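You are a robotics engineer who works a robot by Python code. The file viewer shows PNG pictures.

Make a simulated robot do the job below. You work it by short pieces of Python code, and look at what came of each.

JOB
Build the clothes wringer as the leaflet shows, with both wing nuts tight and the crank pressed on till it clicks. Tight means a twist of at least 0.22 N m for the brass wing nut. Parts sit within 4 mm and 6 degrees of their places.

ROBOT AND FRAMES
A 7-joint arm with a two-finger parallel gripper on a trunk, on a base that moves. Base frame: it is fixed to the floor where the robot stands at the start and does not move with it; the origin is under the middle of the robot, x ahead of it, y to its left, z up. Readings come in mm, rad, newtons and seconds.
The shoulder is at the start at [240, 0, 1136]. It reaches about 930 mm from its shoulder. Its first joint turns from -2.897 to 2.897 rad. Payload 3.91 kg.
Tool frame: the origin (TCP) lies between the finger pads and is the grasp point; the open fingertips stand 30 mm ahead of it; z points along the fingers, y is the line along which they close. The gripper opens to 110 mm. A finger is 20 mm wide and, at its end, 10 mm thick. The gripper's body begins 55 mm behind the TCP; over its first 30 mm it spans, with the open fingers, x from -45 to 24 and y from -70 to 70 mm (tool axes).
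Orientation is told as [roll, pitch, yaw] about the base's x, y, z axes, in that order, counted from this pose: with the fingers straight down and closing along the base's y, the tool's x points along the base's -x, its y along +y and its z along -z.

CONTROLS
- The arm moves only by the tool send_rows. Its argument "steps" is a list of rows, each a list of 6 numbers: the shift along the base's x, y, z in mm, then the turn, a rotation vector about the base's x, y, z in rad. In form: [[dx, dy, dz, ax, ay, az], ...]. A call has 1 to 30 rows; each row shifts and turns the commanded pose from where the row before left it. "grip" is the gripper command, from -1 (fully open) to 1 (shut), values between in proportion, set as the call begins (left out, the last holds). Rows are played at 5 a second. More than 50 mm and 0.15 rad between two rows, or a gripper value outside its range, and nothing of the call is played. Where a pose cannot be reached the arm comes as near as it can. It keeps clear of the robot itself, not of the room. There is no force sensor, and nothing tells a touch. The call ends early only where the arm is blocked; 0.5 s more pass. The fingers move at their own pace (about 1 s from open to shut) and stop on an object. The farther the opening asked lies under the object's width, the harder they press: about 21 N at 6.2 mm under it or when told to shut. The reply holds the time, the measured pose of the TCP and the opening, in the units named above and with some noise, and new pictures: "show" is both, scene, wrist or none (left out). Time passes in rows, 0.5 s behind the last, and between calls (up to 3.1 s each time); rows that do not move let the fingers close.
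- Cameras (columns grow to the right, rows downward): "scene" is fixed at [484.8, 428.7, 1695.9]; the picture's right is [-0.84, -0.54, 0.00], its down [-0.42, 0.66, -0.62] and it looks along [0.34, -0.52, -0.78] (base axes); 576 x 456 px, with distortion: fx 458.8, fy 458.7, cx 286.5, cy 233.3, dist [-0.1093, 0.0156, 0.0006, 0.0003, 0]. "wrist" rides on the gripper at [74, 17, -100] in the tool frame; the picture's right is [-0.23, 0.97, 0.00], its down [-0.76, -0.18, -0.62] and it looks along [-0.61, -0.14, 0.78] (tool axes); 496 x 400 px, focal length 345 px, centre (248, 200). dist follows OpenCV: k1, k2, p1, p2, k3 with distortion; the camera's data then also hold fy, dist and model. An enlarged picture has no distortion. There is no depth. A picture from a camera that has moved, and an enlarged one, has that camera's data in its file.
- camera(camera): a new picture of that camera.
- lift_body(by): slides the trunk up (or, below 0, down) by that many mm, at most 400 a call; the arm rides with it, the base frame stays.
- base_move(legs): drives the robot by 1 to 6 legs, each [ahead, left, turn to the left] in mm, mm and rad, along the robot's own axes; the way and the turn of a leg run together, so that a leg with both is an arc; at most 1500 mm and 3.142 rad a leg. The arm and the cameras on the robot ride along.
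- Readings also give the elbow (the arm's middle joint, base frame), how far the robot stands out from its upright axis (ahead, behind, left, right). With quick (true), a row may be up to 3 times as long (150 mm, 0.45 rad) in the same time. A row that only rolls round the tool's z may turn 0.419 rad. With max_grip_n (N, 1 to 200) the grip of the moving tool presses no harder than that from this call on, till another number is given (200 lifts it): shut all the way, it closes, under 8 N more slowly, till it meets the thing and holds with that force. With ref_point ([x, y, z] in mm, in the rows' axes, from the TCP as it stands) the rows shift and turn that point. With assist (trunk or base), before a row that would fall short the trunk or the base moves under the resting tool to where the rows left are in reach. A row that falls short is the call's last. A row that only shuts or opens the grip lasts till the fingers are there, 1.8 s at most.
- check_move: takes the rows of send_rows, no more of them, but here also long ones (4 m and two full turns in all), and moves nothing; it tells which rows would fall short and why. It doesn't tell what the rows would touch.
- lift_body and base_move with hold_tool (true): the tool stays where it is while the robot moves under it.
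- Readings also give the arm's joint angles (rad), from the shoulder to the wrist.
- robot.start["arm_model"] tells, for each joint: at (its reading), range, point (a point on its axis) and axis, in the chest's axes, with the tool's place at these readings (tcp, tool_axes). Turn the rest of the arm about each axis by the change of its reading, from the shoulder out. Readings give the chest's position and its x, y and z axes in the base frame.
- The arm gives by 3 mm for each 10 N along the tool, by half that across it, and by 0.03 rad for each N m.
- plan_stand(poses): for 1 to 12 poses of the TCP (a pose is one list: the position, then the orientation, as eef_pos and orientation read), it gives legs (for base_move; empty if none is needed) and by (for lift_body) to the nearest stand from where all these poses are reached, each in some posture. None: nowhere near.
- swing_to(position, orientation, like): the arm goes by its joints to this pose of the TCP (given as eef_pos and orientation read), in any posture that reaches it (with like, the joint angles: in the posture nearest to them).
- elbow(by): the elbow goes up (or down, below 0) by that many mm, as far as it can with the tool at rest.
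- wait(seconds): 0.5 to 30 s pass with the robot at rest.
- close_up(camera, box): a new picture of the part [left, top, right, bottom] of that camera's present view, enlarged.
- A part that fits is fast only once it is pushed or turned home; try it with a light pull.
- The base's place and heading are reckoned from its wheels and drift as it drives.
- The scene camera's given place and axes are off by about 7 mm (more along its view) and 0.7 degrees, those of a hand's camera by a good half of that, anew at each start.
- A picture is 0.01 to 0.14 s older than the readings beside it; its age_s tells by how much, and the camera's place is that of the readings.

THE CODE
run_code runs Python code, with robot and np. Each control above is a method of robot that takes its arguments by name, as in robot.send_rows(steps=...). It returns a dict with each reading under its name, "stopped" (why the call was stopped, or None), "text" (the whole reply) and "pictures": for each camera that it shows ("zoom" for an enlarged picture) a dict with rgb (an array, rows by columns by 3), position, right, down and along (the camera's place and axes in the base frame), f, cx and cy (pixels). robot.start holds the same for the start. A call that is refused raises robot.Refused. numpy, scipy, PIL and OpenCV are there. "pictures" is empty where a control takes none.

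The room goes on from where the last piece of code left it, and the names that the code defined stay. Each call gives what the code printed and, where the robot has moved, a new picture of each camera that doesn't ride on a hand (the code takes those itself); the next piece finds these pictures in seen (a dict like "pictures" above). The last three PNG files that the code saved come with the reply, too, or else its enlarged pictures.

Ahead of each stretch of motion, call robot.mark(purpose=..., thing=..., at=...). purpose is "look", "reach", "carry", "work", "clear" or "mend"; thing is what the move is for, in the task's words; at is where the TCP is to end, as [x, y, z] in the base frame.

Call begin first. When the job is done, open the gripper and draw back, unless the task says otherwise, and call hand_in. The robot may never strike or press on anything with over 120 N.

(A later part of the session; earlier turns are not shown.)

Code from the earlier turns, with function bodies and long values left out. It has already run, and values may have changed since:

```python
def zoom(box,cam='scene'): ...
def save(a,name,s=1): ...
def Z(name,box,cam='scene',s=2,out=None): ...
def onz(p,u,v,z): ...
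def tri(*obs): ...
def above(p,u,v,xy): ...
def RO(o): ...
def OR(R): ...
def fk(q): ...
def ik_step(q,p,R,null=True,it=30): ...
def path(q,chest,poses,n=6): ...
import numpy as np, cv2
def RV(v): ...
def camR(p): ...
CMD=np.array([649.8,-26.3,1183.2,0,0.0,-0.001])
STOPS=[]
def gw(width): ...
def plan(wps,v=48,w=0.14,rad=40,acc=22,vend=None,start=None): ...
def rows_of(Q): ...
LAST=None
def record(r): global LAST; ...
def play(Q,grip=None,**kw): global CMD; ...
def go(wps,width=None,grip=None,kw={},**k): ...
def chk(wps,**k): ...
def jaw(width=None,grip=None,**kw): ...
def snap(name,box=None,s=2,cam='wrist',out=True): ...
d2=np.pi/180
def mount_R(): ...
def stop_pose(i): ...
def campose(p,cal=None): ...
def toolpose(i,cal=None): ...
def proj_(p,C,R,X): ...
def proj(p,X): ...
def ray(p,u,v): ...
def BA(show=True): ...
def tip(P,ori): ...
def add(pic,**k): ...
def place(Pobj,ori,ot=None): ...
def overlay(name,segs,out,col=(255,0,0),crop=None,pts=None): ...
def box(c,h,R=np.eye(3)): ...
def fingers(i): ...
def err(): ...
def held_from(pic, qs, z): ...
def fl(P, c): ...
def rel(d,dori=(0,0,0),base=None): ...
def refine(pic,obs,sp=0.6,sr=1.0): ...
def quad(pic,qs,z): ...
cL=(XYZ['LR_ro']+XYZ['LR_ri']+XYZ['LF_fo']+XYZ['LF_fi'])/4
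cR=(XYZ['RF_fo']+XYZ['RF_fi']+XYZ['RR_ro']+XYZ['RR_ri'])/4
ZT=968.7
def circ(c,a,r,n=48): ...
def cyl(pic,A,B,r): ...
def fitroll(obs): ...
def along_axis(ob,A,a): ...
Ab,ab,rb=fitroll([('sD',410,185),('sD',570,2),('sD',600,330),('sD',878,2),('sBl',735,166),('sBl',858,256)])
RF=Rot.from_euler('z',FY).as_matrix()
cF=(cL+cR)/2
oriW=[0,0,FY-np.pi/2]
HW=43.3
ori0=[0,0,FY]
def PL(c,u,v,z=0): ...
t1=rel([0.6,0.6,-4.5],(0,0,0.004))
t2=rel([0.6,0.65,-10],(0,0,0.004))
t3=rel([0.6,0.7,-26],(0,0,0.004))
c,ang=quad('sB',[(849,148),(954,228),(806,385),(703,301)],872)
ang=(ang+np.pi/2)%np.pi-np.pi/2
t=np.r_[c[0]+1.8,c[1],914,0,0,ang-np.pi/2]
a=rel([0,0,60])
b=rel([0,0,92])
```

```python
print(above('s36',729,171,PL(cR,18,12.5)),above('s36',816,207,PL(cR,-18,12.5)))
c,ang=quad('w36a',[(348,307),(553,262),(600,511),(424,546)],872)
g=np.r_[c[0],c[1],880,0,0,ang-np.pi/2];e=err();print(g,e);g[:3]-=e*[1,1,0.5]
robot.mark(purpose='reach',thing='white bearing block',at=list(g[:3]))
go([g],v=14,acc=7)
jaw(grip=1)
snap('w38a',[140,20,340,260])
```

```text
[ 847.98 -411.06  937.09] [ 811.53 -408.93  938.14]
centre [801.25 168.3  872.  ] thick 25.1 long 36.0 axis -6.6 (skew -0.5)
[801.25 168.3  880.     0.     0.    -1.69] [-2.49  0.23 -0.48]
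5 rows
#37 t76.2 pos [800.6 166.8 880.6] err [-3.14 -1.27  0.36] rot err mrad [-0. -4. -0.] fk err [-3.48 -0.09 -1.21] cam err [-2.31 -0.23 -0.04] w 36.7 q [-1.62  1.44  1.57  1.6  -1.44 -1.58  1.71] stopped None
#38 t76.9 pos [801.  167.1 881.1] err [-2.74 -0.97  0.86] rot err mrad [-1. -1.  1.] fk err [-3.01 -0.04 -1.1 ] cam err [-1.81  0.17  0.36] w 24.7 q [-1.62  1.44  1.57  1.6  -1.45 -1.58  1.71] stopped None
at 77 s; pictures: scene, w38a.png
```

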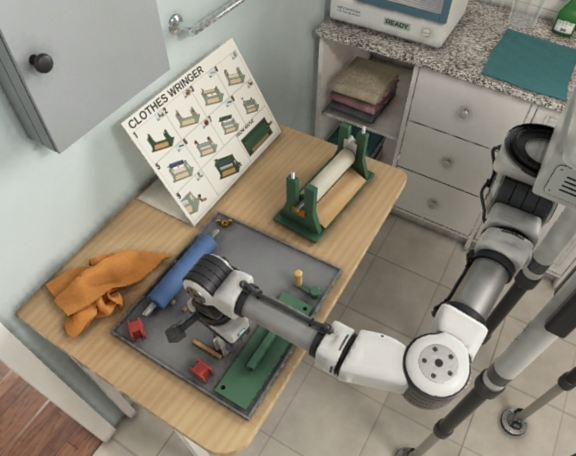

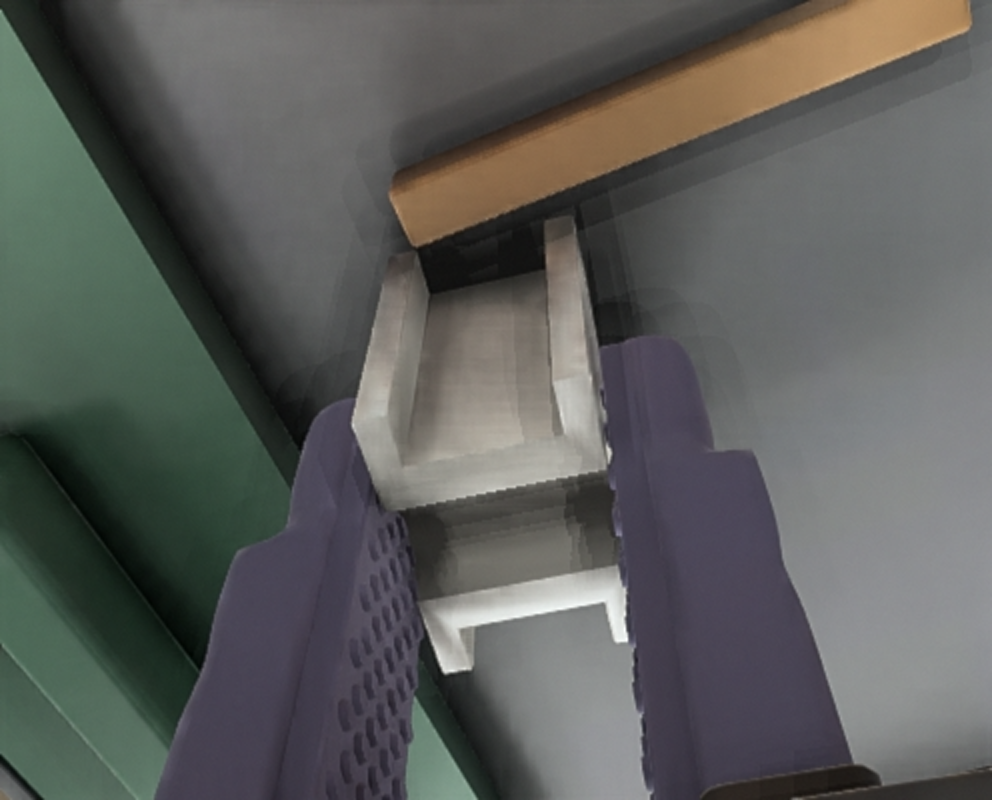

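```python
OT=held_from('w38a',[(351,423),(590,376),(446,676)],872);print(OT)
t=place([cL[0],cL[1],ZT+HW+7],ori0,OT);print(t)
t[:3]-=[-1.5,-1.0,0.5]
robot.mark(purpose='carry',thing='white bearing block',at=list(t[:3]))
a=CMD.copy();a[2]+=25
b=CMD.copy();b[2]=1050;b[1]-=25;b[5]+=0.3
go([a,b,np.r_[t[:2],1052,ori0],t],rad=[10,90,22],v=[14,40,46,13],acc=13)
snap('w39a',[150,15,340,235]);snap('w39b',[205,25,305,125])
```

```text
[[ 18.03 -12.82   8.44]
 [ 17.63  12.34   8.51]
 [-18.28 -12.62   8.47]] 25.160144308730157 36.311643085222556
[-0.32 -0.14  8.49]
[ 843.53 -192.6  1027.49    0.      0.     -0.07]
19 rows
#39 t81.0 pos [ 843.7 -192.9 1027.1] err [-1.33 -1.3   0.11] rot err mrad [-1. -2.  2.] fk err [-1.24  0.04  0.42] cam err [-0.6   0.01  1.21] w 24.7 q [-1.16  1.85  1.47  2.05 -1.86 -1.53 -0.84] stopped None
at 81 s; pictures: scene, w39a.png, w39b.png
```

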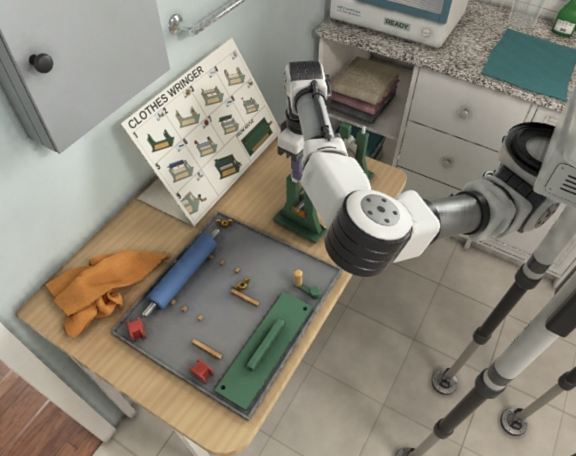

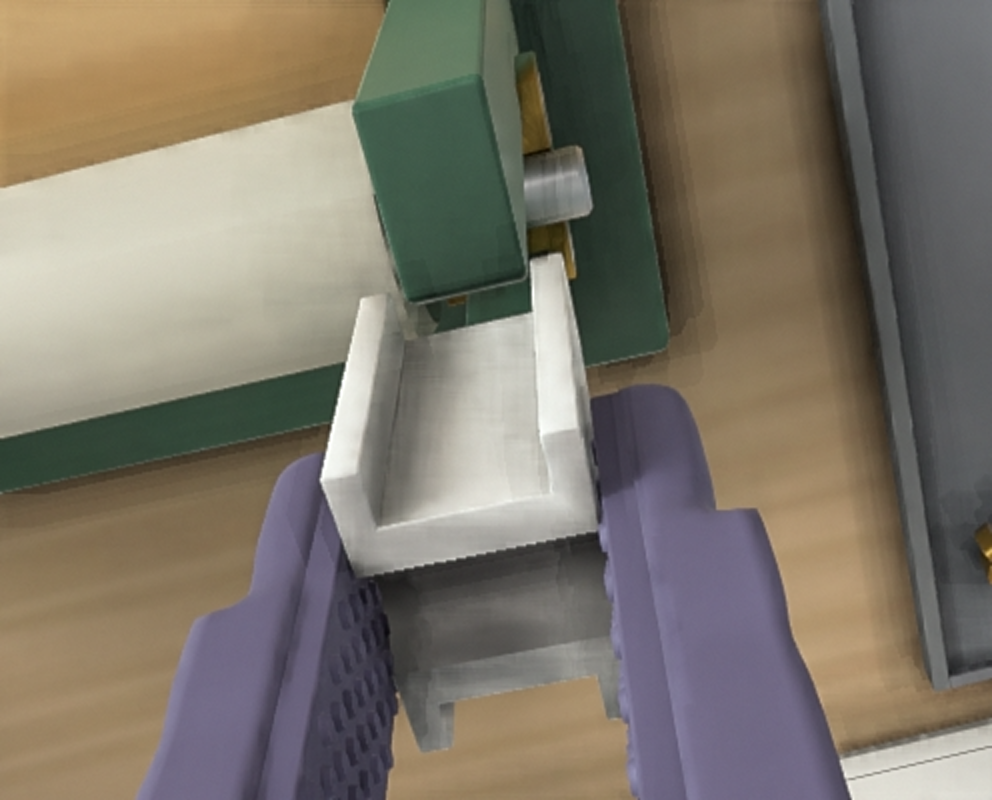

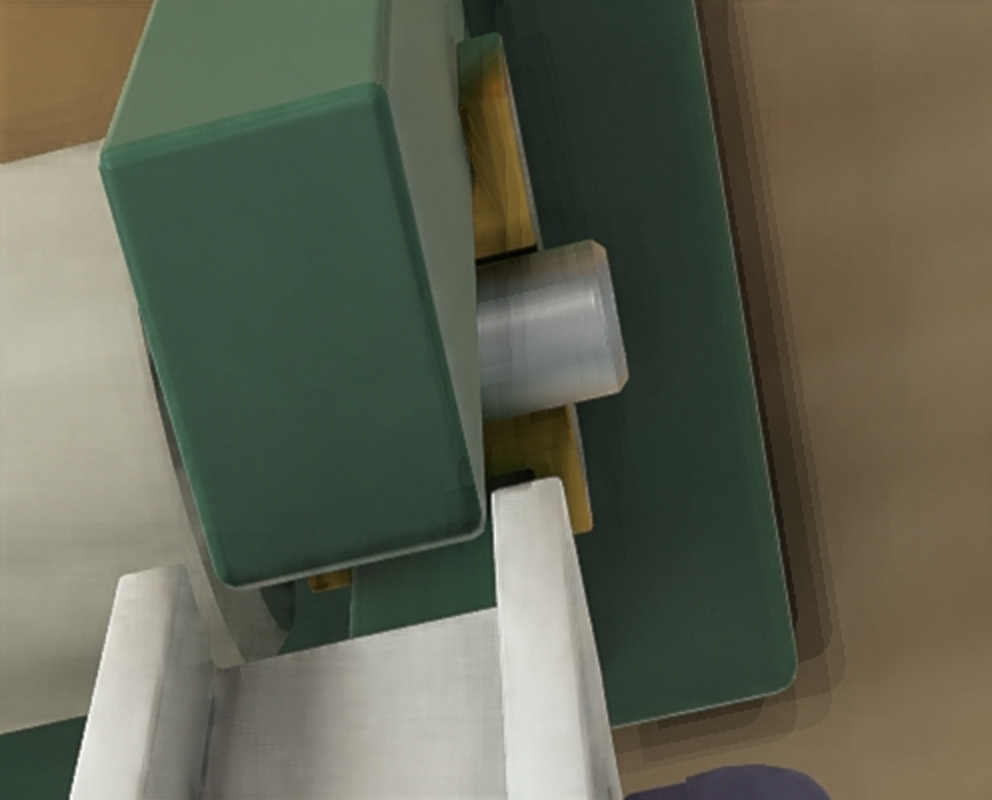

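```python
t1=rel([0.4,-0.4,-4.5],(0,0,-0.002));t2=rel([0.4,-0.3,-10],(0,0,-0.002));t3=rel([0.4,-0.1,-26],(0,0,-0.002))
robot.mark(purpose='carry',thing='white bearing block',at=[843.6,-192.7,946.5])
go([t1,t2,t3],v=[4,5,10],acc=5,rad=1)
snap('w40a',[150,15,340,235])
```

```text
5 rows
#40 t82.3 pos [ 843.7 -191.  1002.4] err [-1.72  0.72  1.41] rot err mrad [-2. -2.  3.] fk err [-2.2   0.69  1.41] cam err [-1.83 -0.01  1.21] w 24.7 q [-1.16  1.82  1.52  2.07 -1.81 -1.49 -0.85] stopped None
at 82 s; pictures: scene, w40a.png
```

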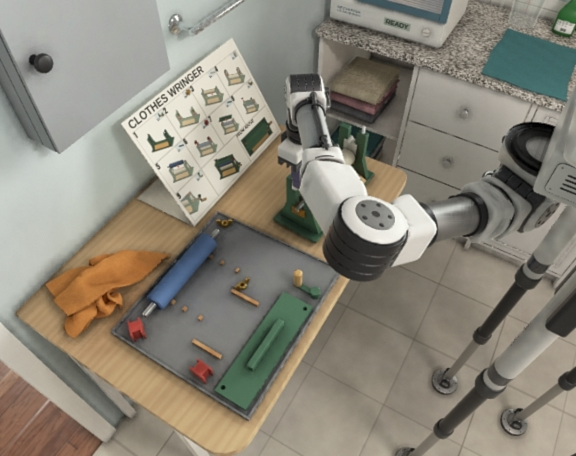

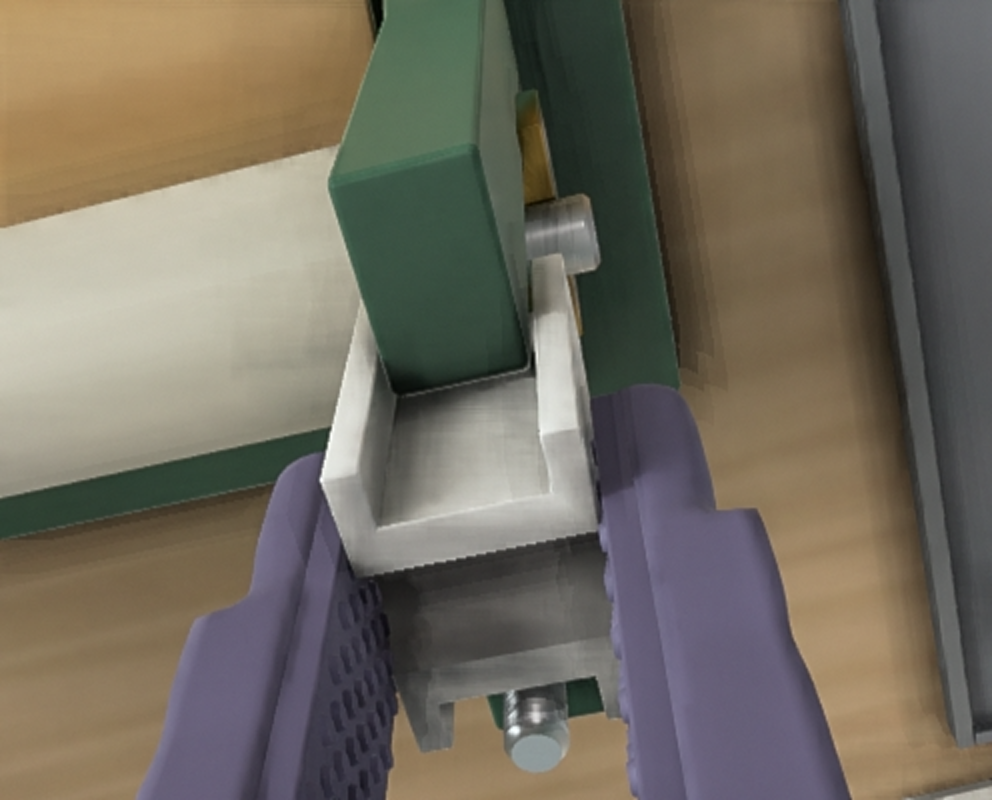

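```python
go([rel([0.2,-0.3,-55])],v=16,acc=8)
robot.mark(purpose='clear',thing='white bearing block',at=list(CMD[:3]))
jaw(53)
snap('w42a',[150,15,340,235])
cB=Ab+ab*10.4;yb=np.arctan2(-ab[0],ab[1])-np.pi/2
t=np.r_[cB[0]+2,cB[1],916,0,0,yb]
robot.mark(purpose='reach',thing='blue roller',at=list(t[:3]))
a=rel([0,0,60]);b=rel([5,45,88]);b[5]-=0.1
go([a,b,np.r_[930,10,1000,0,0,-1.1],np.r_[t[:2],945,t[3:]],t],rad=[15,25,60,25],v=[40,48,48,48,30])
snap('w43');snap('s43',[262,115,382,245],cam='scene')
```

```text
6 rows
#41 t83.9 pos [ 842.8 -192.6  946.8] err [-2.8  -0.56  0.81] rot err mrad [-2. -4.  3.] fk err [-2.16 -0.94  0.53] cam err [-1.91 -0.    0.81] w 24.7 q [-1.14  1.75  1.64  2.09 -1.7  -1.42 -0.88] stopped None
#42 t84.6 pos [ 842.8 -192.6  946.7] err [-2.8  -0.56  0.71] rot err mrad [-2. -2.  3.] fk err [-2.54 -0.96  0.16] cam err [-1.91 -0.    0.81] w 52.8 q [-1.14  1.75  1.64  2.09 -1.7  -1.42 -0.88] stopped None
15 rows
#43 t88.0 pos [985.3  80.3 916.3] err [-2.3  -0.09  0.3 ] rot err mrad [-1. -0.  5.] fk err [-2.38 -1.34  0.08] cam err [-2.52  0.58  0.8 ] w 52.8 q [-1.09  1.57  1.61  1.15 -1.59 -1.53  1.46] stopped None
at 88 s; pictures: scene, w42a.png, w43.png, s43.png
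```

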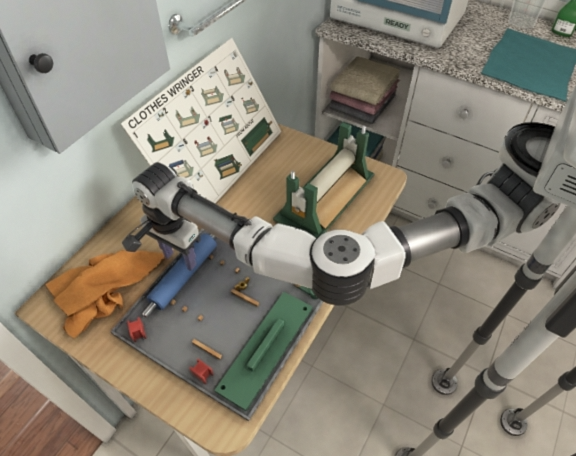

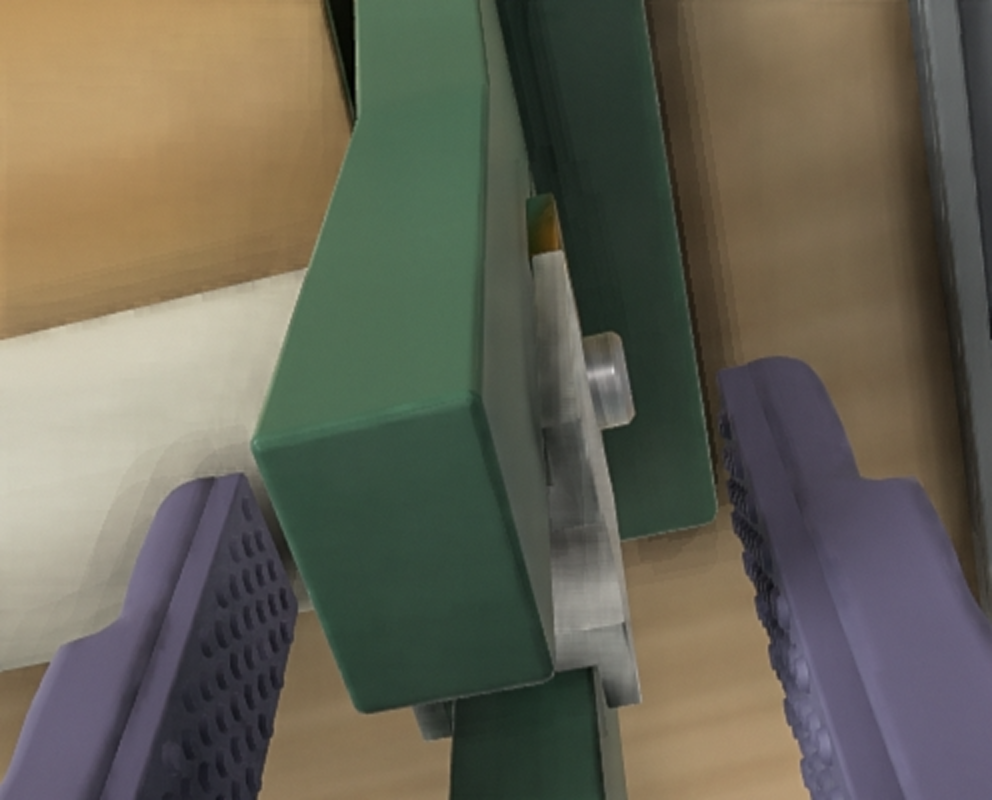

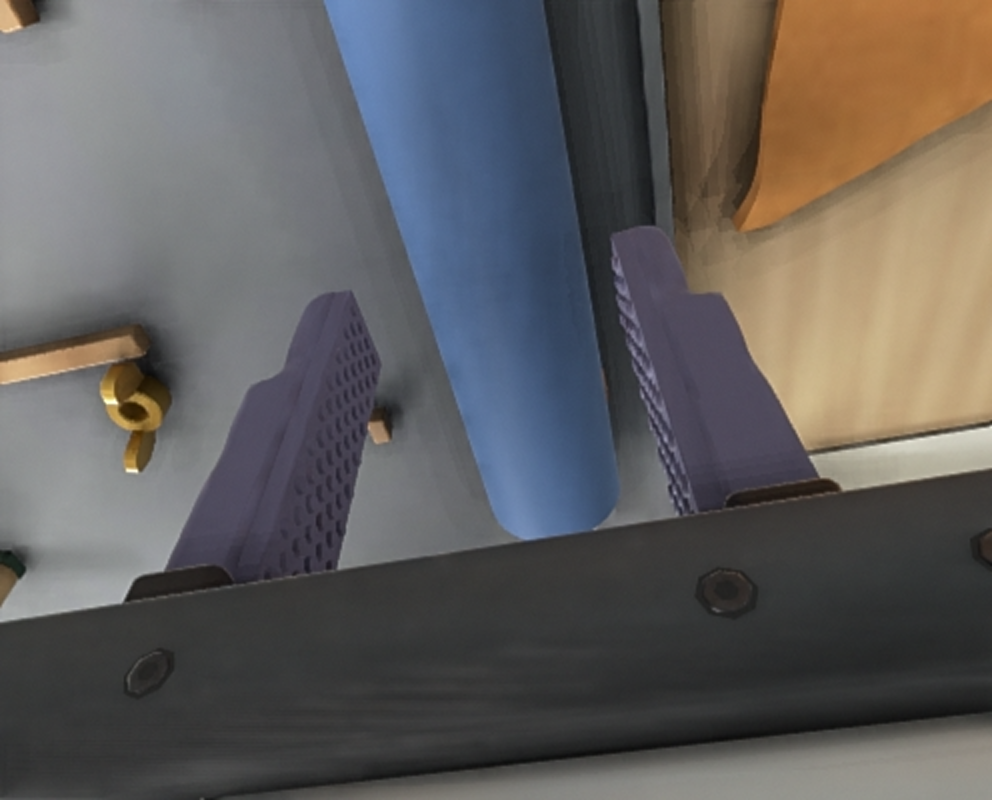

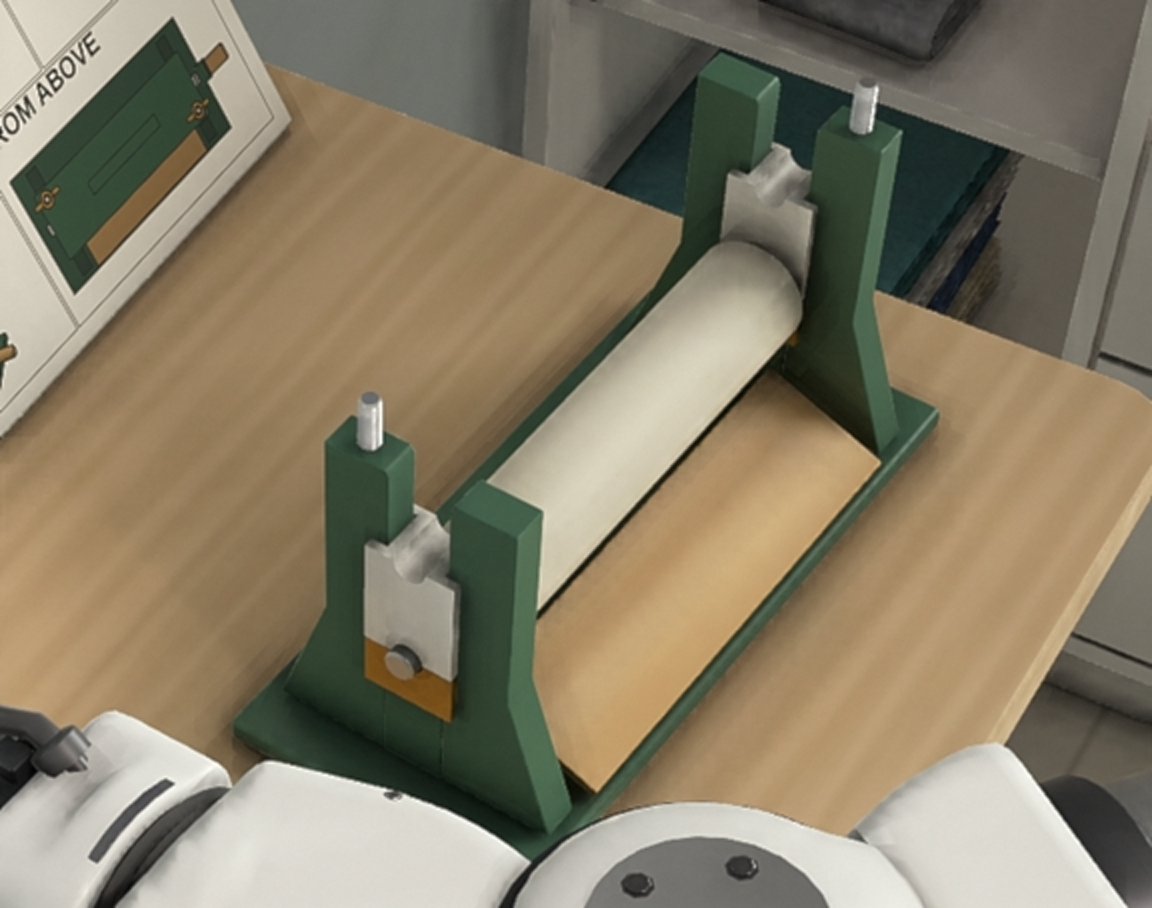

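```python
A_,a_,r_=fitroll([('w43',325,2),('w43',494,510),('w43',544,2),('w43',617,475)])
print('rim',onz('w43',637,0,832),onz('w43',656,220,832),'cloth',onz('w43',738,225,835))
g=np.r_[985.3,cB[1],864.5,0,0,1.75*d2-np.pi/2];e=err();print(e);g[:3]-=e*[1,1,0.5]
robot.mark(purpose='reach',thing='blue roller',at=list(g[:3]))
go([g],v=20,acc=10)
jaw(grip=1)
P,R=toolpose(len(STOPS)-1);BT=R.T@(np.r_[cB[:2],850.7]-P);BA_=R.T@ab;print(BT,BA_)
t=CMD.copy();t[2]+=35
robot.mark(purpose='carry',thing='blue roller',at=list(t[:3]))
go([t],v=15,acc=8)
snap('s46',[120,190,245,330],cam='scene')
P,R=toolpose(len(STOPS)-1);c=P+R@BT;a=R@BA_
overlay('s46',cyl('s46',c+a*100,c-a*100,22)+cyl('s46',c+a*132.2,c-a*132.2,6),'s46.png')
```

```text
[986.12   0.03  21.51] 1.6673039800204832 [ 0.22 -0.22  0.23 -0.23]
rim [1027.95  120.9   832.  ] [1029.68   66.2   832.  ] cloth [1051.25   61.84  835.  ]
[-2.24 -0.26  0.37]
5 rows
#44 t89.3 pos [985.7  80.3 865.2] err [-1.84 -0.35  0.88] rot err mrad [-3. -1. -3.] fk err [-1.68 -0.51  0.47] cam err [-0.37 -1.24  1.38] w 52.8 q [-1.07  1.52  1.66  1.13 -1.56 -1.46  1.48] stopped None
#45 t90.7 pos [984.4  80.4 865.6] err [-3.14 -0.25  1.28] rot err mrad [-1. -4.  2.] fk err [-2.69  0.53  0.7 ] cam err [-2.57 -0.44  2.38] w 43.6 q [-1.08  1.52  1.66  1.14 -1.56 -1.46  1.48] stopped None
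[-0.17  0.71 15.02] [ 1. -0. -0.]
4 rows
#46 t92.0 pos [985.6  80.7 899.3] err [-1.94  0.05 -0.02] rot err mrad [2. 0. 3.] fk err [-2.29  0.32 -1.28] cam err [-2.07  1.36 -0.22] w 43.6 q [-1.08  1.55  1.62  1.15 -1.58 -1.51  1.47] stopped None
at 92 s; pictures: scene, s46.png
```

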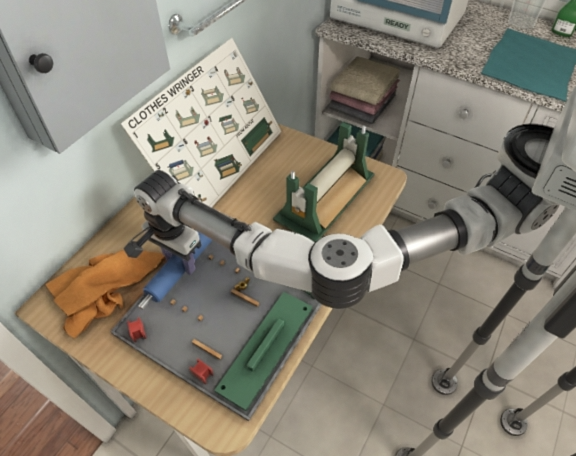

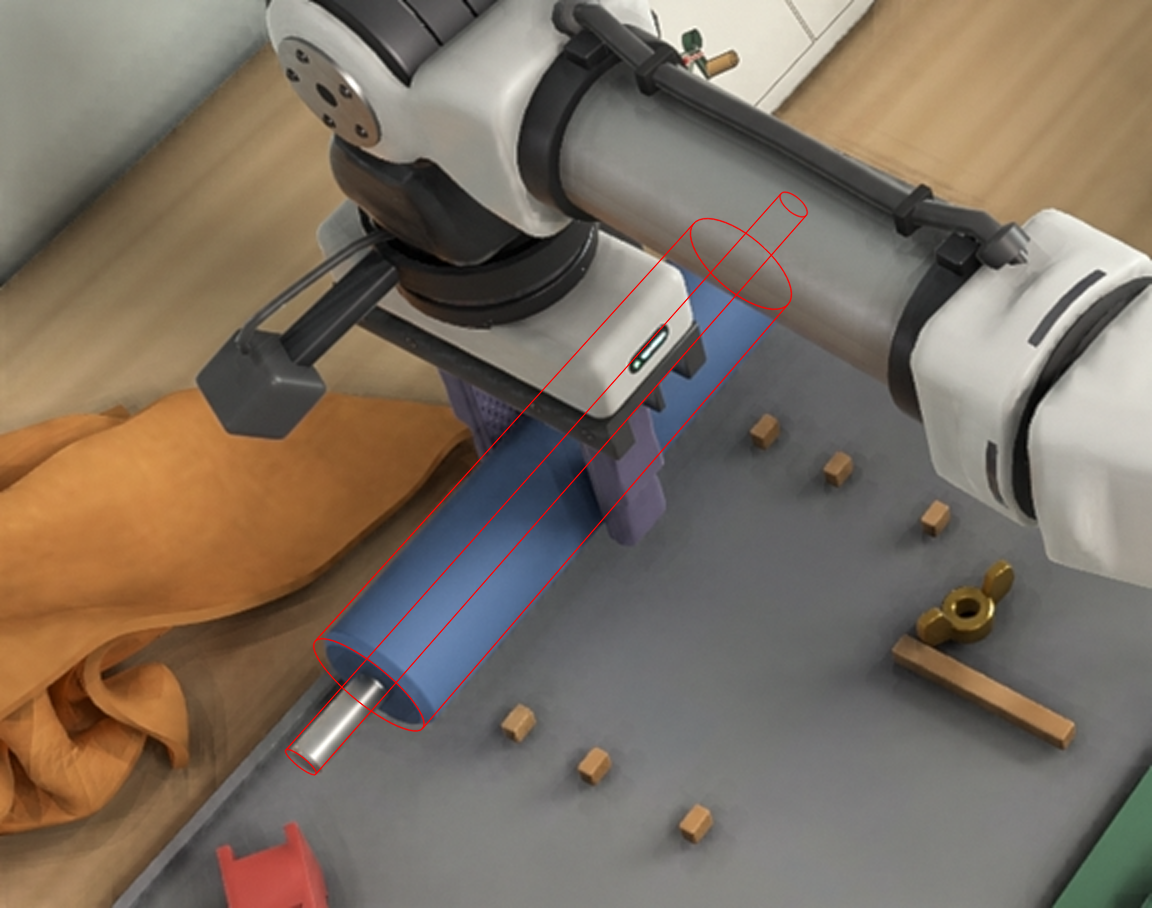

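```python
BT[1]=0.1
t=place([cF[0],cF[1],968],oriW,BT);print(t);t[:3]-=[-1.7,-0.6,0.6]
robot.mark(purpose='carry',thing='blue roller',at=list(t[:3]))
a=CMD.copy();a[2]=945;a[0]-=8;a[1]-=5
go([a,np.r_[895,15,1042,oriW],np.r_[t[:2],1042,oriW],t],rad=[30,55,30],v=[30,40,42,20],acc=11)
snap('s47',[262,115,382,245],cam='scene')
P,R=toolpose(len(STOPS)-1);c=P+R@BT;a=R@BA_;print(fl(c,cF),RF.T@a*100)
overlay('s47',cyl('s47',c+a*100,c-a*100,22)+cyl('s47',c+a*132.2,c-a*132.2,6),'a.png')
```

```text
[ 836.24 -307.46  983.02    0.      0.     -1.64]
18 rows
#47 t95.9 pos [ 835.3 -307.5  981. ] err [-2.64 -0.64 -1.42] rot err mrad [-1.  3.  7.] fk err [-2.32 -0.79 -1.48] cam err [-2.93 -0.37 -0.12] w 43.6 q [-0.88  1.77  1.54  2.09 -1.76 -1.49  0.42] stopped None
[-0.93 -0.15 -2.34] [ -0.72 100.    -0.12]
at 96 s; pictures: scene, s47.png, a.png
```

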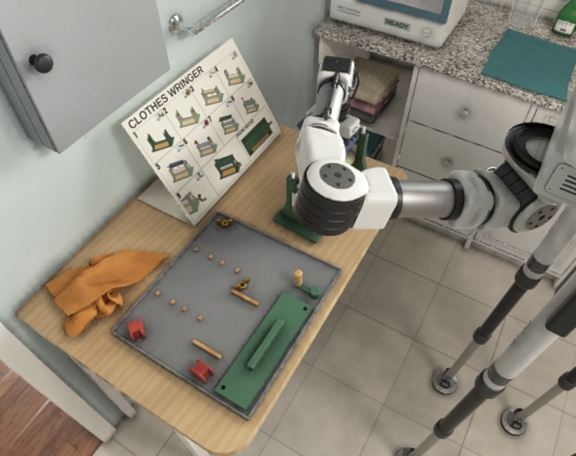

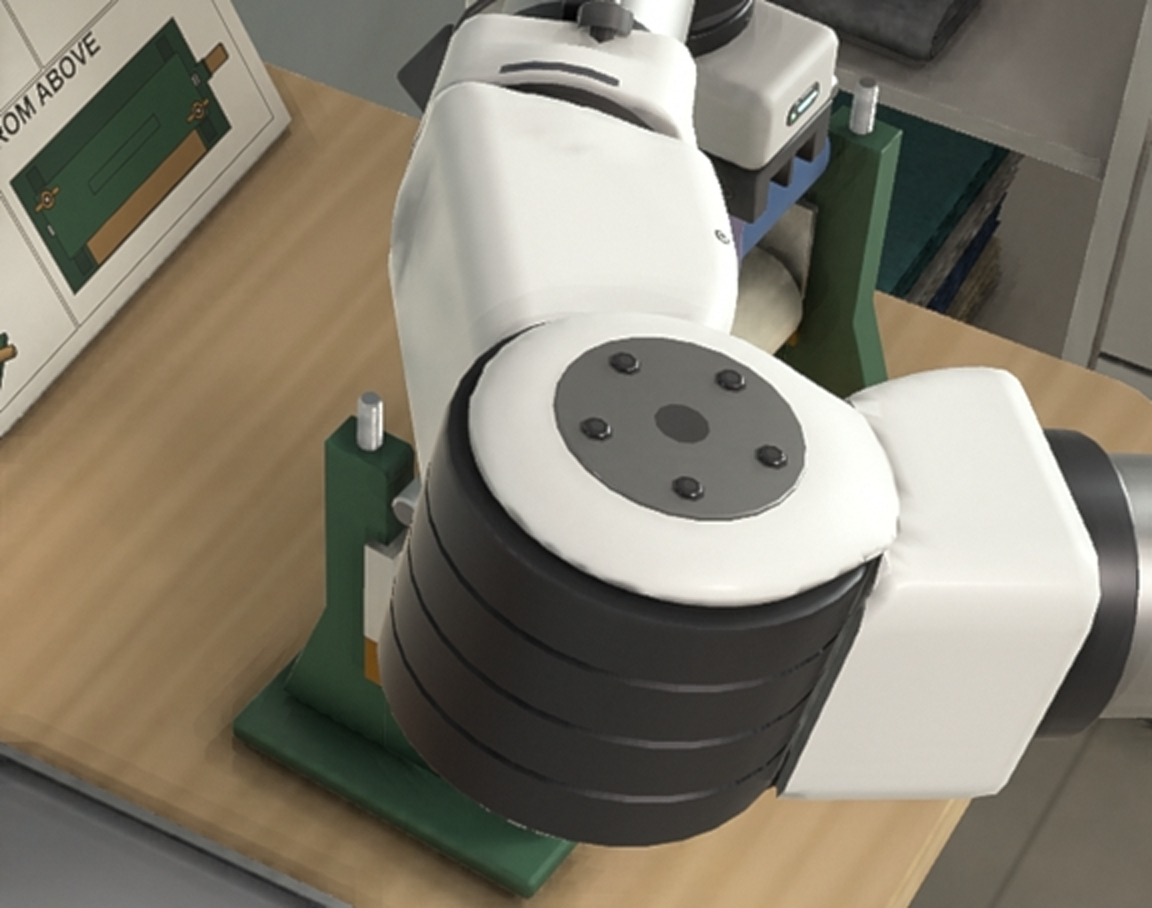

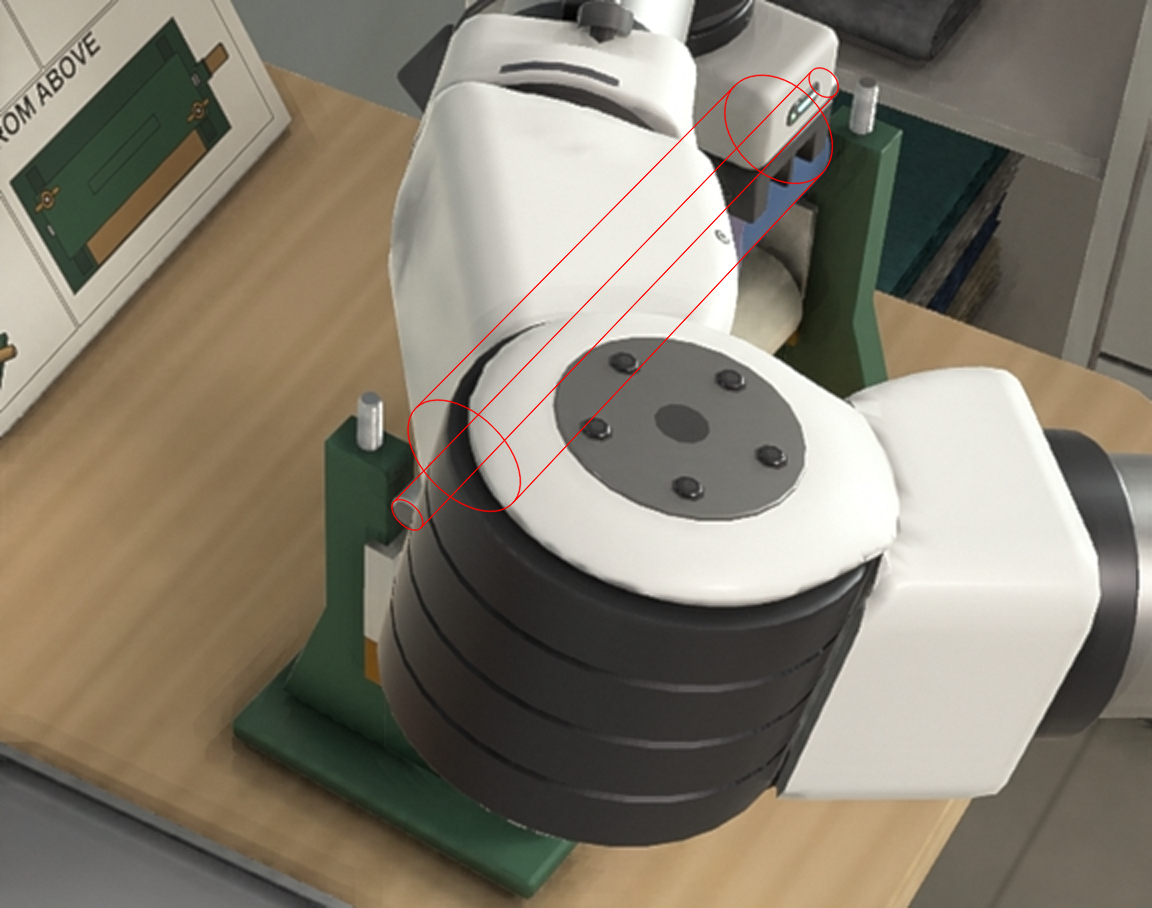

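```python
t=rel([0.9,0.3,-30.5],(0,0,-0.005))
robot.mark(purpose='carry',thing='blue roller',at=list(t[:3]))
go([t],v=10,acc=5)
P,R=toolpose(len(STOPS)-1);c=P+R@BT;a=R@BA_;print(fl(c,cF),c,RF.T@a*100)
for z in (858,861,864): quad('sB',[(419,627),(524,508),(683,631),(583,742)],z);quad('sD',[(157,489),(299,440),(345,626),(201,668)],z)
snap('sR',[115,305,215,385],cam='scene')
```

```text
5 rows
#48 t97.2 pos [ 836.7 -305.9  951.8] err [-2.16  0.72 -0.12] rot err mrad [-2.  5.  2.] fk err [-2.47 -0.64  0.08] cam err [-1.61  0.9   0.78] w 43.6 q [-0.87  1.73  1.6   2.1  -1.7  -1.47  0.42] stopped None
[  0.3    1.25 -31.57] [ 836.71 -306.42  937.1 ] [  0.13 100.    -0.09]
centre [806.66 240.04 858.  ] thick 24.4 long 35.4 axis -93.4 (skew 1.8)
centre [975.28 243.94 858.  ] thick 24.7 long 38.0 axis -125.5 (skew 2.9)
centre [805.51 240.73 861.  ] thick 24.3 long 35.3 axis -93.4 (skew 1.8)
centre [973.53 244.61 861.  ] thick 24.6 long 37.9 axis -125.5 (skew 2.9)
centre [804.36 241.42 864.  ] thick 24.2 long 35.2 axis -93.4 (skew 1.8)
centre [971.78 245.29 864.  ] thick 24.5 long 37.8 axis -125.5 (skew 2.9)
at 97 s; pictures: scene, sR.png
```

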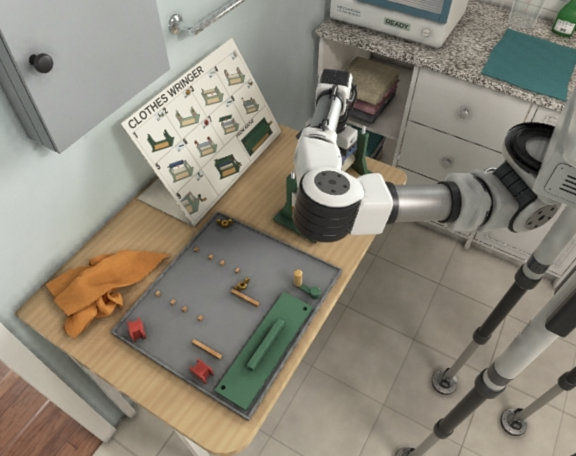

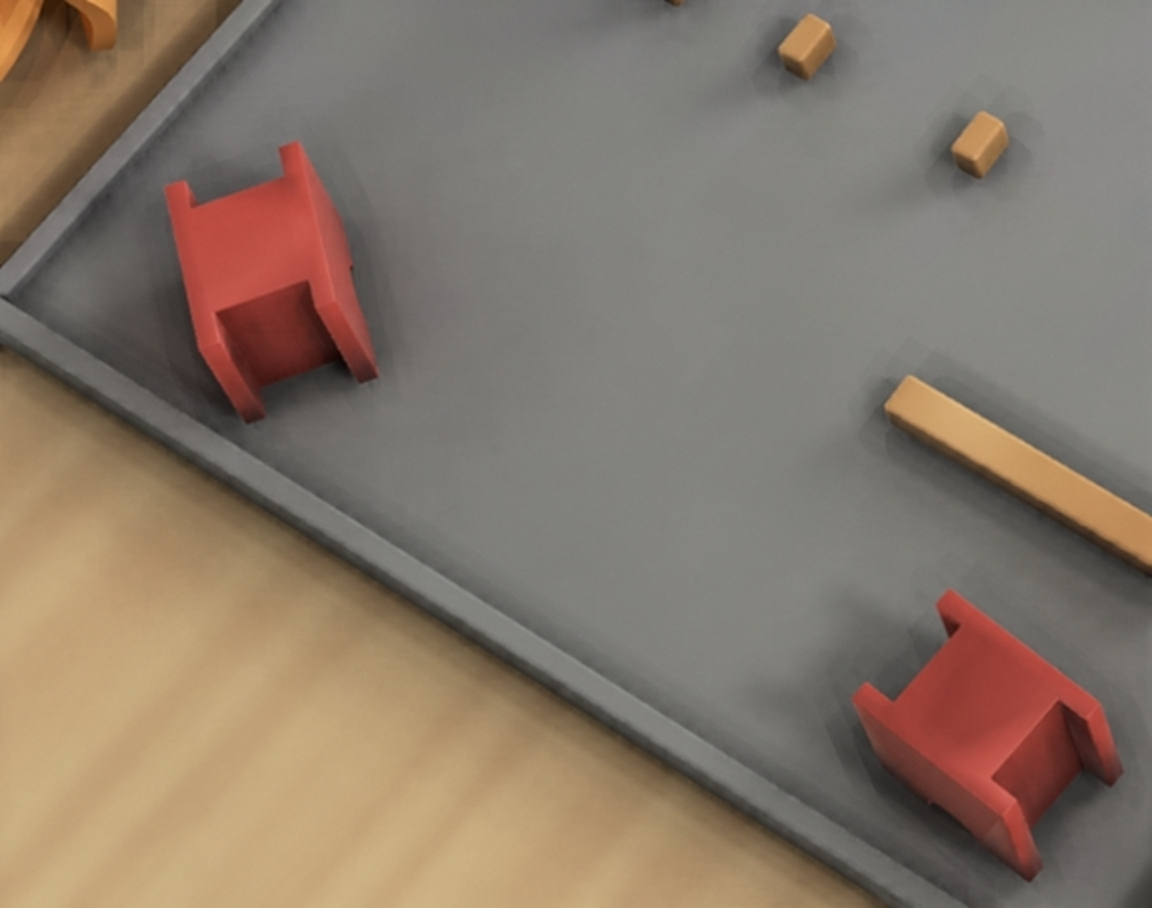

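```python
robot.mark(purpose='clear',thing='blue roller',at=list(CMD[:3]+[0,0,60]))
jaw(54)
def chk1(tgts):
    Q=np.array([CMD]+[np.array(t,float) for t in tgts]);print(robot.check_move(steps=rows_of(Q))['text'])
chk1([[900,100,1000,0,0,-0.9],[976,245,905,0,0,-0.62],[976,245,872,0,0,-0.62]])
q=STOPS[-1]['q'];ch=np.array(LAST['chest position'])
path(q,ch,[[900,100,1000,0,0,-0.9],[976,245,905,0,0,-0.62],[976,245,872,0,0,-0.62]])
```

```text
#49 t98.0 pos [ 836.7 -306.   952. ] err [-2.16  0.62  0.08] rot err mrad [-3.  5.  2.] fk err [-1.75  0.14  0.58] cam err [-1.61  0.9   0.98] w 53.5 q [-0.87  1.73  1.6   2.1  -1.7  -1.47  0.42] stopped None
would fall short: row 2, 3 (row 2: the arm is stretched; short by 6.0 mm and 0.017 rad; no clear posture reaches the last pose from here; it does with the base 100.0 mm ahead and 0.0 to the left; it does with the tool turned by [0.419, -0.297, 0.0] rad about the base axes; with assist the robot looks for a place from which the rows are in reach)
[900, 100, 1000, 0, 0, -0.9] q [-1.34  1.73  1.57  1.45 -1.73 -1.59  0.79] err 0.0 0.00 elbow [ 539.  106. 1193.]
[976, 245, 905, 0, 0, -0.62] q [-0.89  1.54  1.6   0.35 -1.58 -1.53  1.16] err 8.9 0.00 elbow [ 678.   25. 1123.]
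[976, 245, 872, 0, 0, -0.62] q [-0.74  1.49  1.51  0.05 -1.51 -1.49  1.31] err 10.5 0.00 elbow [ 713.  -17. 1107.]
at 98 s; pictures: scene
```

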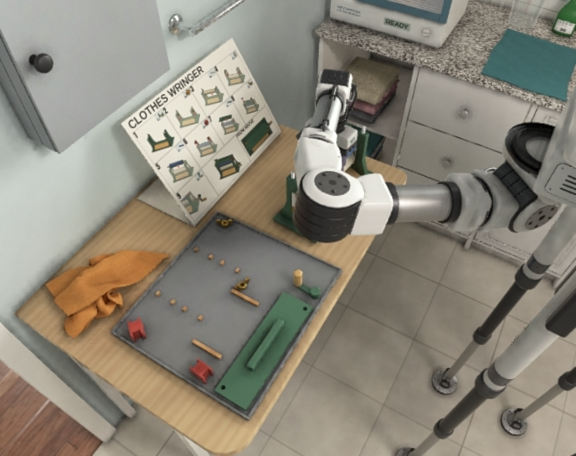

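```python
t=np.r_[805.5+2,240.7,903,0,0,-3.4*d2]
robot.mark(purpose='reach',thing='red bearing block',at=list(t[:3]))
a=CMD.copy();a[2]=1040
go([a,np.r_[820,-100,1038,0,0,-1.0],np.r_[t[:2],975,t[3:]],t],rad=[40,80,50],v=[40,48,48,35])
snap('w50a',[120,20,380,250]);snap('s50',[262,115,382,245],cam='scene')
```

```text
18 rows
#50 t102.0 pos [805.2 242.3 904.7] err [-2.3  1.6  1.7] rot err mrad [-1.  3.  1.] fk err [-2.88  1.65  1.41] cam err [-0.94  0.84  1.9 ] w 53.5 q [-1.56  1.61  1.69  1.33 -1.63 -1.47  0.29] stopped None
at 102 s; pictures: scene, w50a.png, s50.png
```

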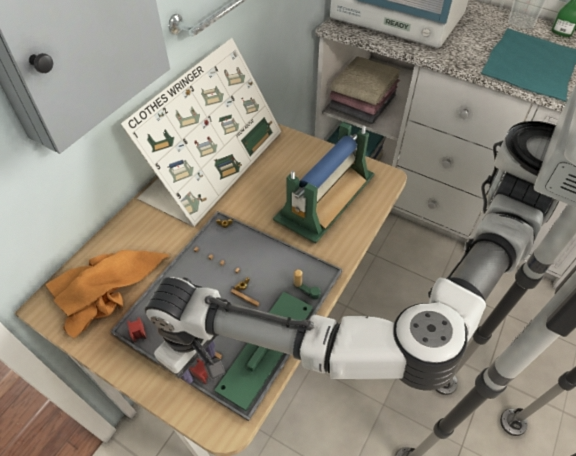

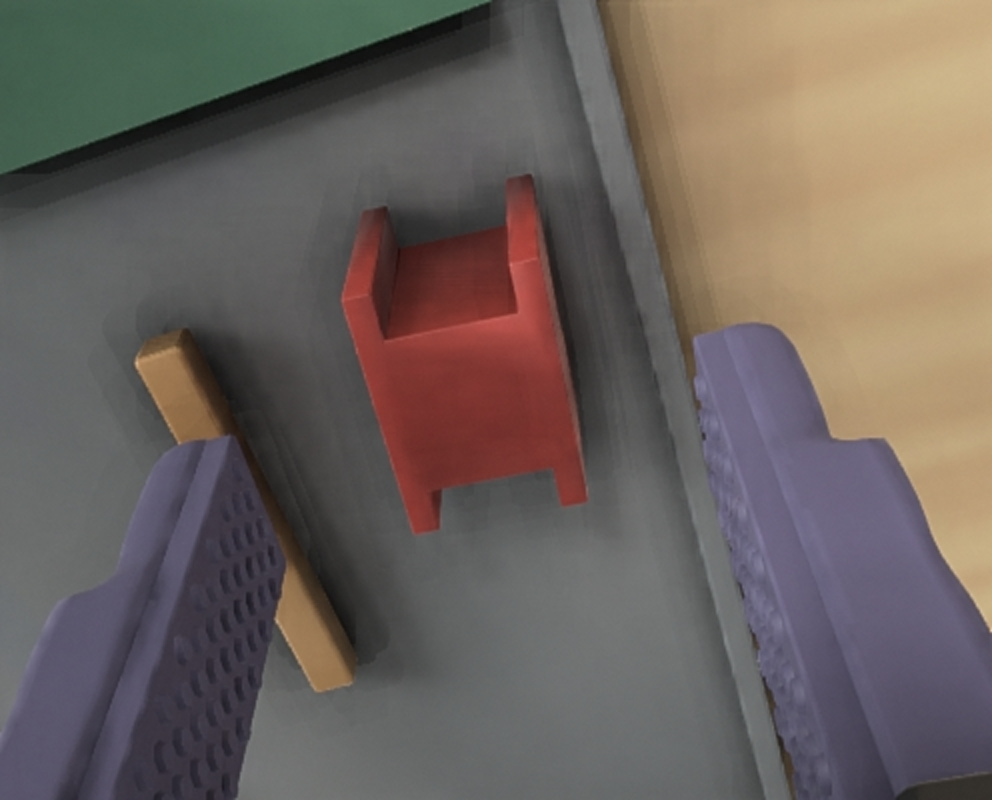

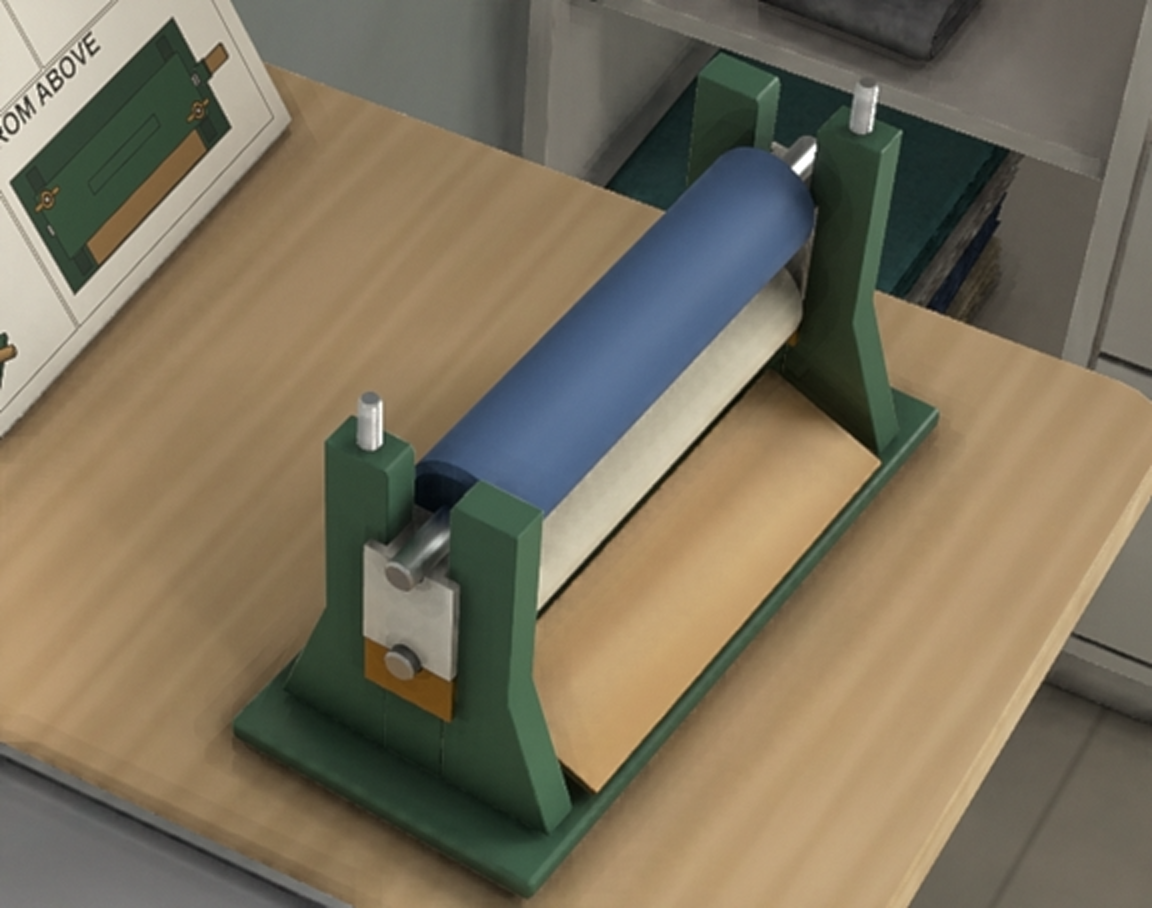

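```python
for a,b in [((341,301),(683,631)),((540,258),(583,742)),((588,502),(419,627)),((413,535),(524,508))]: print(tri(('w50a',*a),('sB',*b)))
for z in (858,860,862):
    p_=onz('w50a',341,301,z);p2=onz('w50a',540,258,z);print(z,above('w50a',363,211,p_),above('w50a',532,174,p2))
c,ang=quad('w50a',[(341,301),(540,258),(588,502),(413,535)],860.5)
g=np.r_[c[0],c[1],871,0,0,ang-np.pi/2];e=err();print(g,e);g[:3]-=e*[1,1,0.6]
robot.mark(purpose='reach',thing='red bearing block',at=list(g[:3]))
go([g],v=12,acc=6,width=38)
jaw(grip=1)
snap('w52a',[140,20,340,260])
```

```text
(array([783.84, 231.94, 869.12]), array([0.04, 0.04]))
(array([785.09, 255.4 , 870.83]), array([0.32, 0.32]))
(array([824.39, 252.23, 859.88]), array([0., 0.]))
(array([822.9 , 227.04, 859.6 ]), array([0.08, 0.08]))
858 [788.04 229.43 825.3 ] [789.68 254.64 826.04]
860 [787.3  229.91 827.76] [788.91 254.77 828.49]
862 [786.55 230.39 830.22] [788.14 254.9  830.93]
centre [805.52 241.08 860.5 ] thick 25.0 long 35.4 axis 86.0 (skew -0.2)
[805.52 241.08 871.     0.     0.    -0.07] [-2.16  1.43  1.63]
5 rows
#51 t103.3 pos [806.9 240.3 869.6] err [-0.78  0.65 -0.42] rot err mrad [-2.  2.  3.] fk err [-0.64  1.2  -1.06] cam err [0.26 0.23 1.98] w 37.8 q [-1.54  1.57  1.73  1.32 -1.62 -1.42  0.29] stopped None
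#52 t104.1 pos [807.6 240.  869.2] err [-0.08  0.35 -0.82] rot err mrad [-2.  2.  3.] fk err [ 0.47  0.11 -0.09] cam err [0.76 0.83 0.78] w 24.6 q [-1.54  1.58  1.73  1.32 -1.62 -1.42  0.29] stopped None
at 104 s; pictures: scene, w52a.png
```

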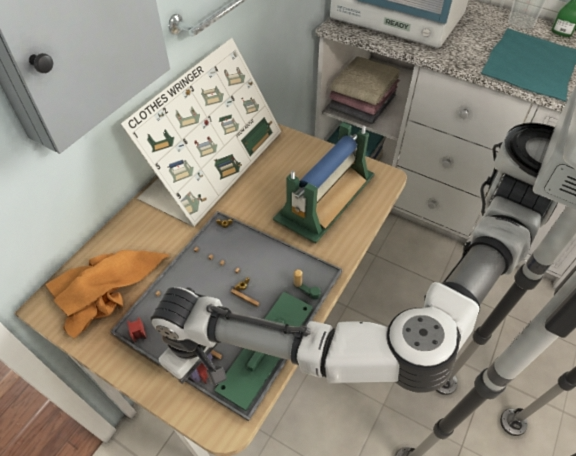

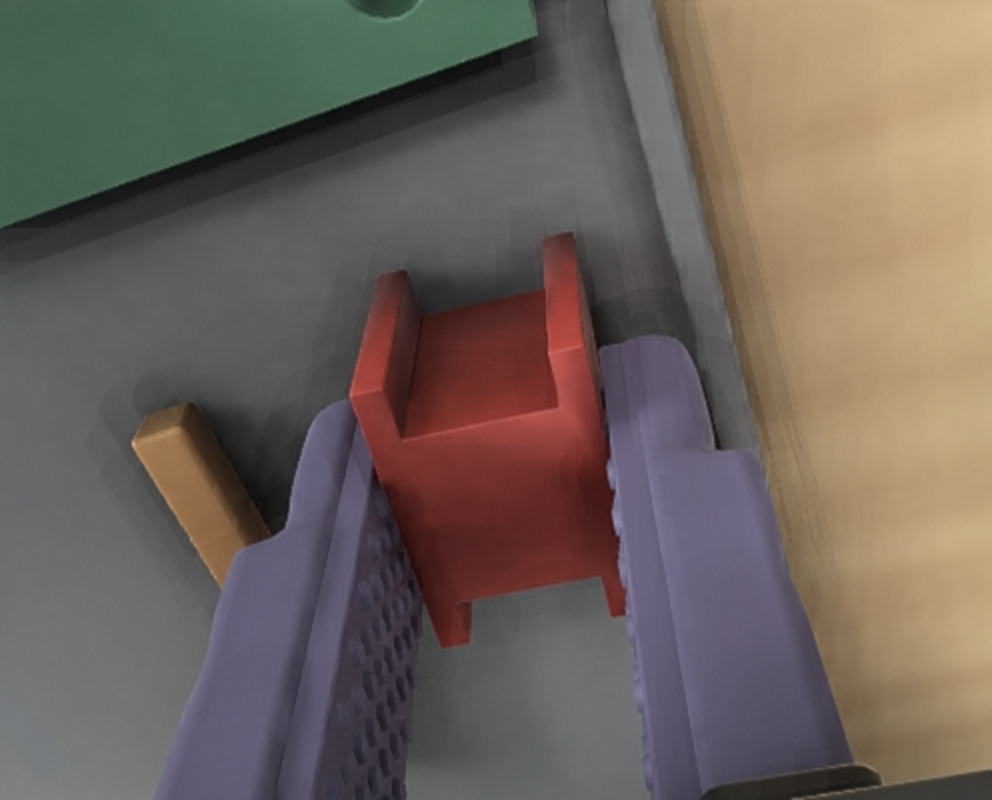

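```python
OT=held_from('w52a',[(350,395),(585,347),(442,648)],860.5);print(OT)
HR=31.8
t=place([cR[0],cR[1],ZT+HR+7],ori0,OT);print(t)
t[:3]-=[-1.3,-1.0,0.7]
robot.mark(purpose='carry',thing='red bearing block',at=list(t[:3]))
a=CMD.copy();a[2]+=25
b=CMD.copy();b[2]=960;b[1]-=15
go([a,b,np.r_[815,-40,1043,ori0],np.r_[t[:2],1043,ori0],t],rad=[10,55,100,24],v=[14,38,47,47,13],acc=13)
snap('w53a',[150,15,340,235]);snap('w53b',[205,30,305,130])
```

```text
[[ 20.73 -12.13   9.31]
 [ 20.49  12.43   9.28]
 [-14.38 -12.09   9.18]] 24.56089992101903 35.10659129137561
[3.05 0.17 9.23]
[ 831.85 -422.89 1016.73    0.      0.     -0.07]
21 rows
#53 t108.7 pos [ 832.2 -421.7 1016.4] err [-0.95  0.19  0.37] rot err mrad [-2.  2. -2.] fk err [-1.06 -1.   -0.34] cam err [ 0.09 -0.1   1.67] w 24.6 q [-0.58  1.87  1.54  1.96 -1.86 -1.48 -1.31] stopped None
at 109 s; pictures: scene, w53a.png, w53b.png
```

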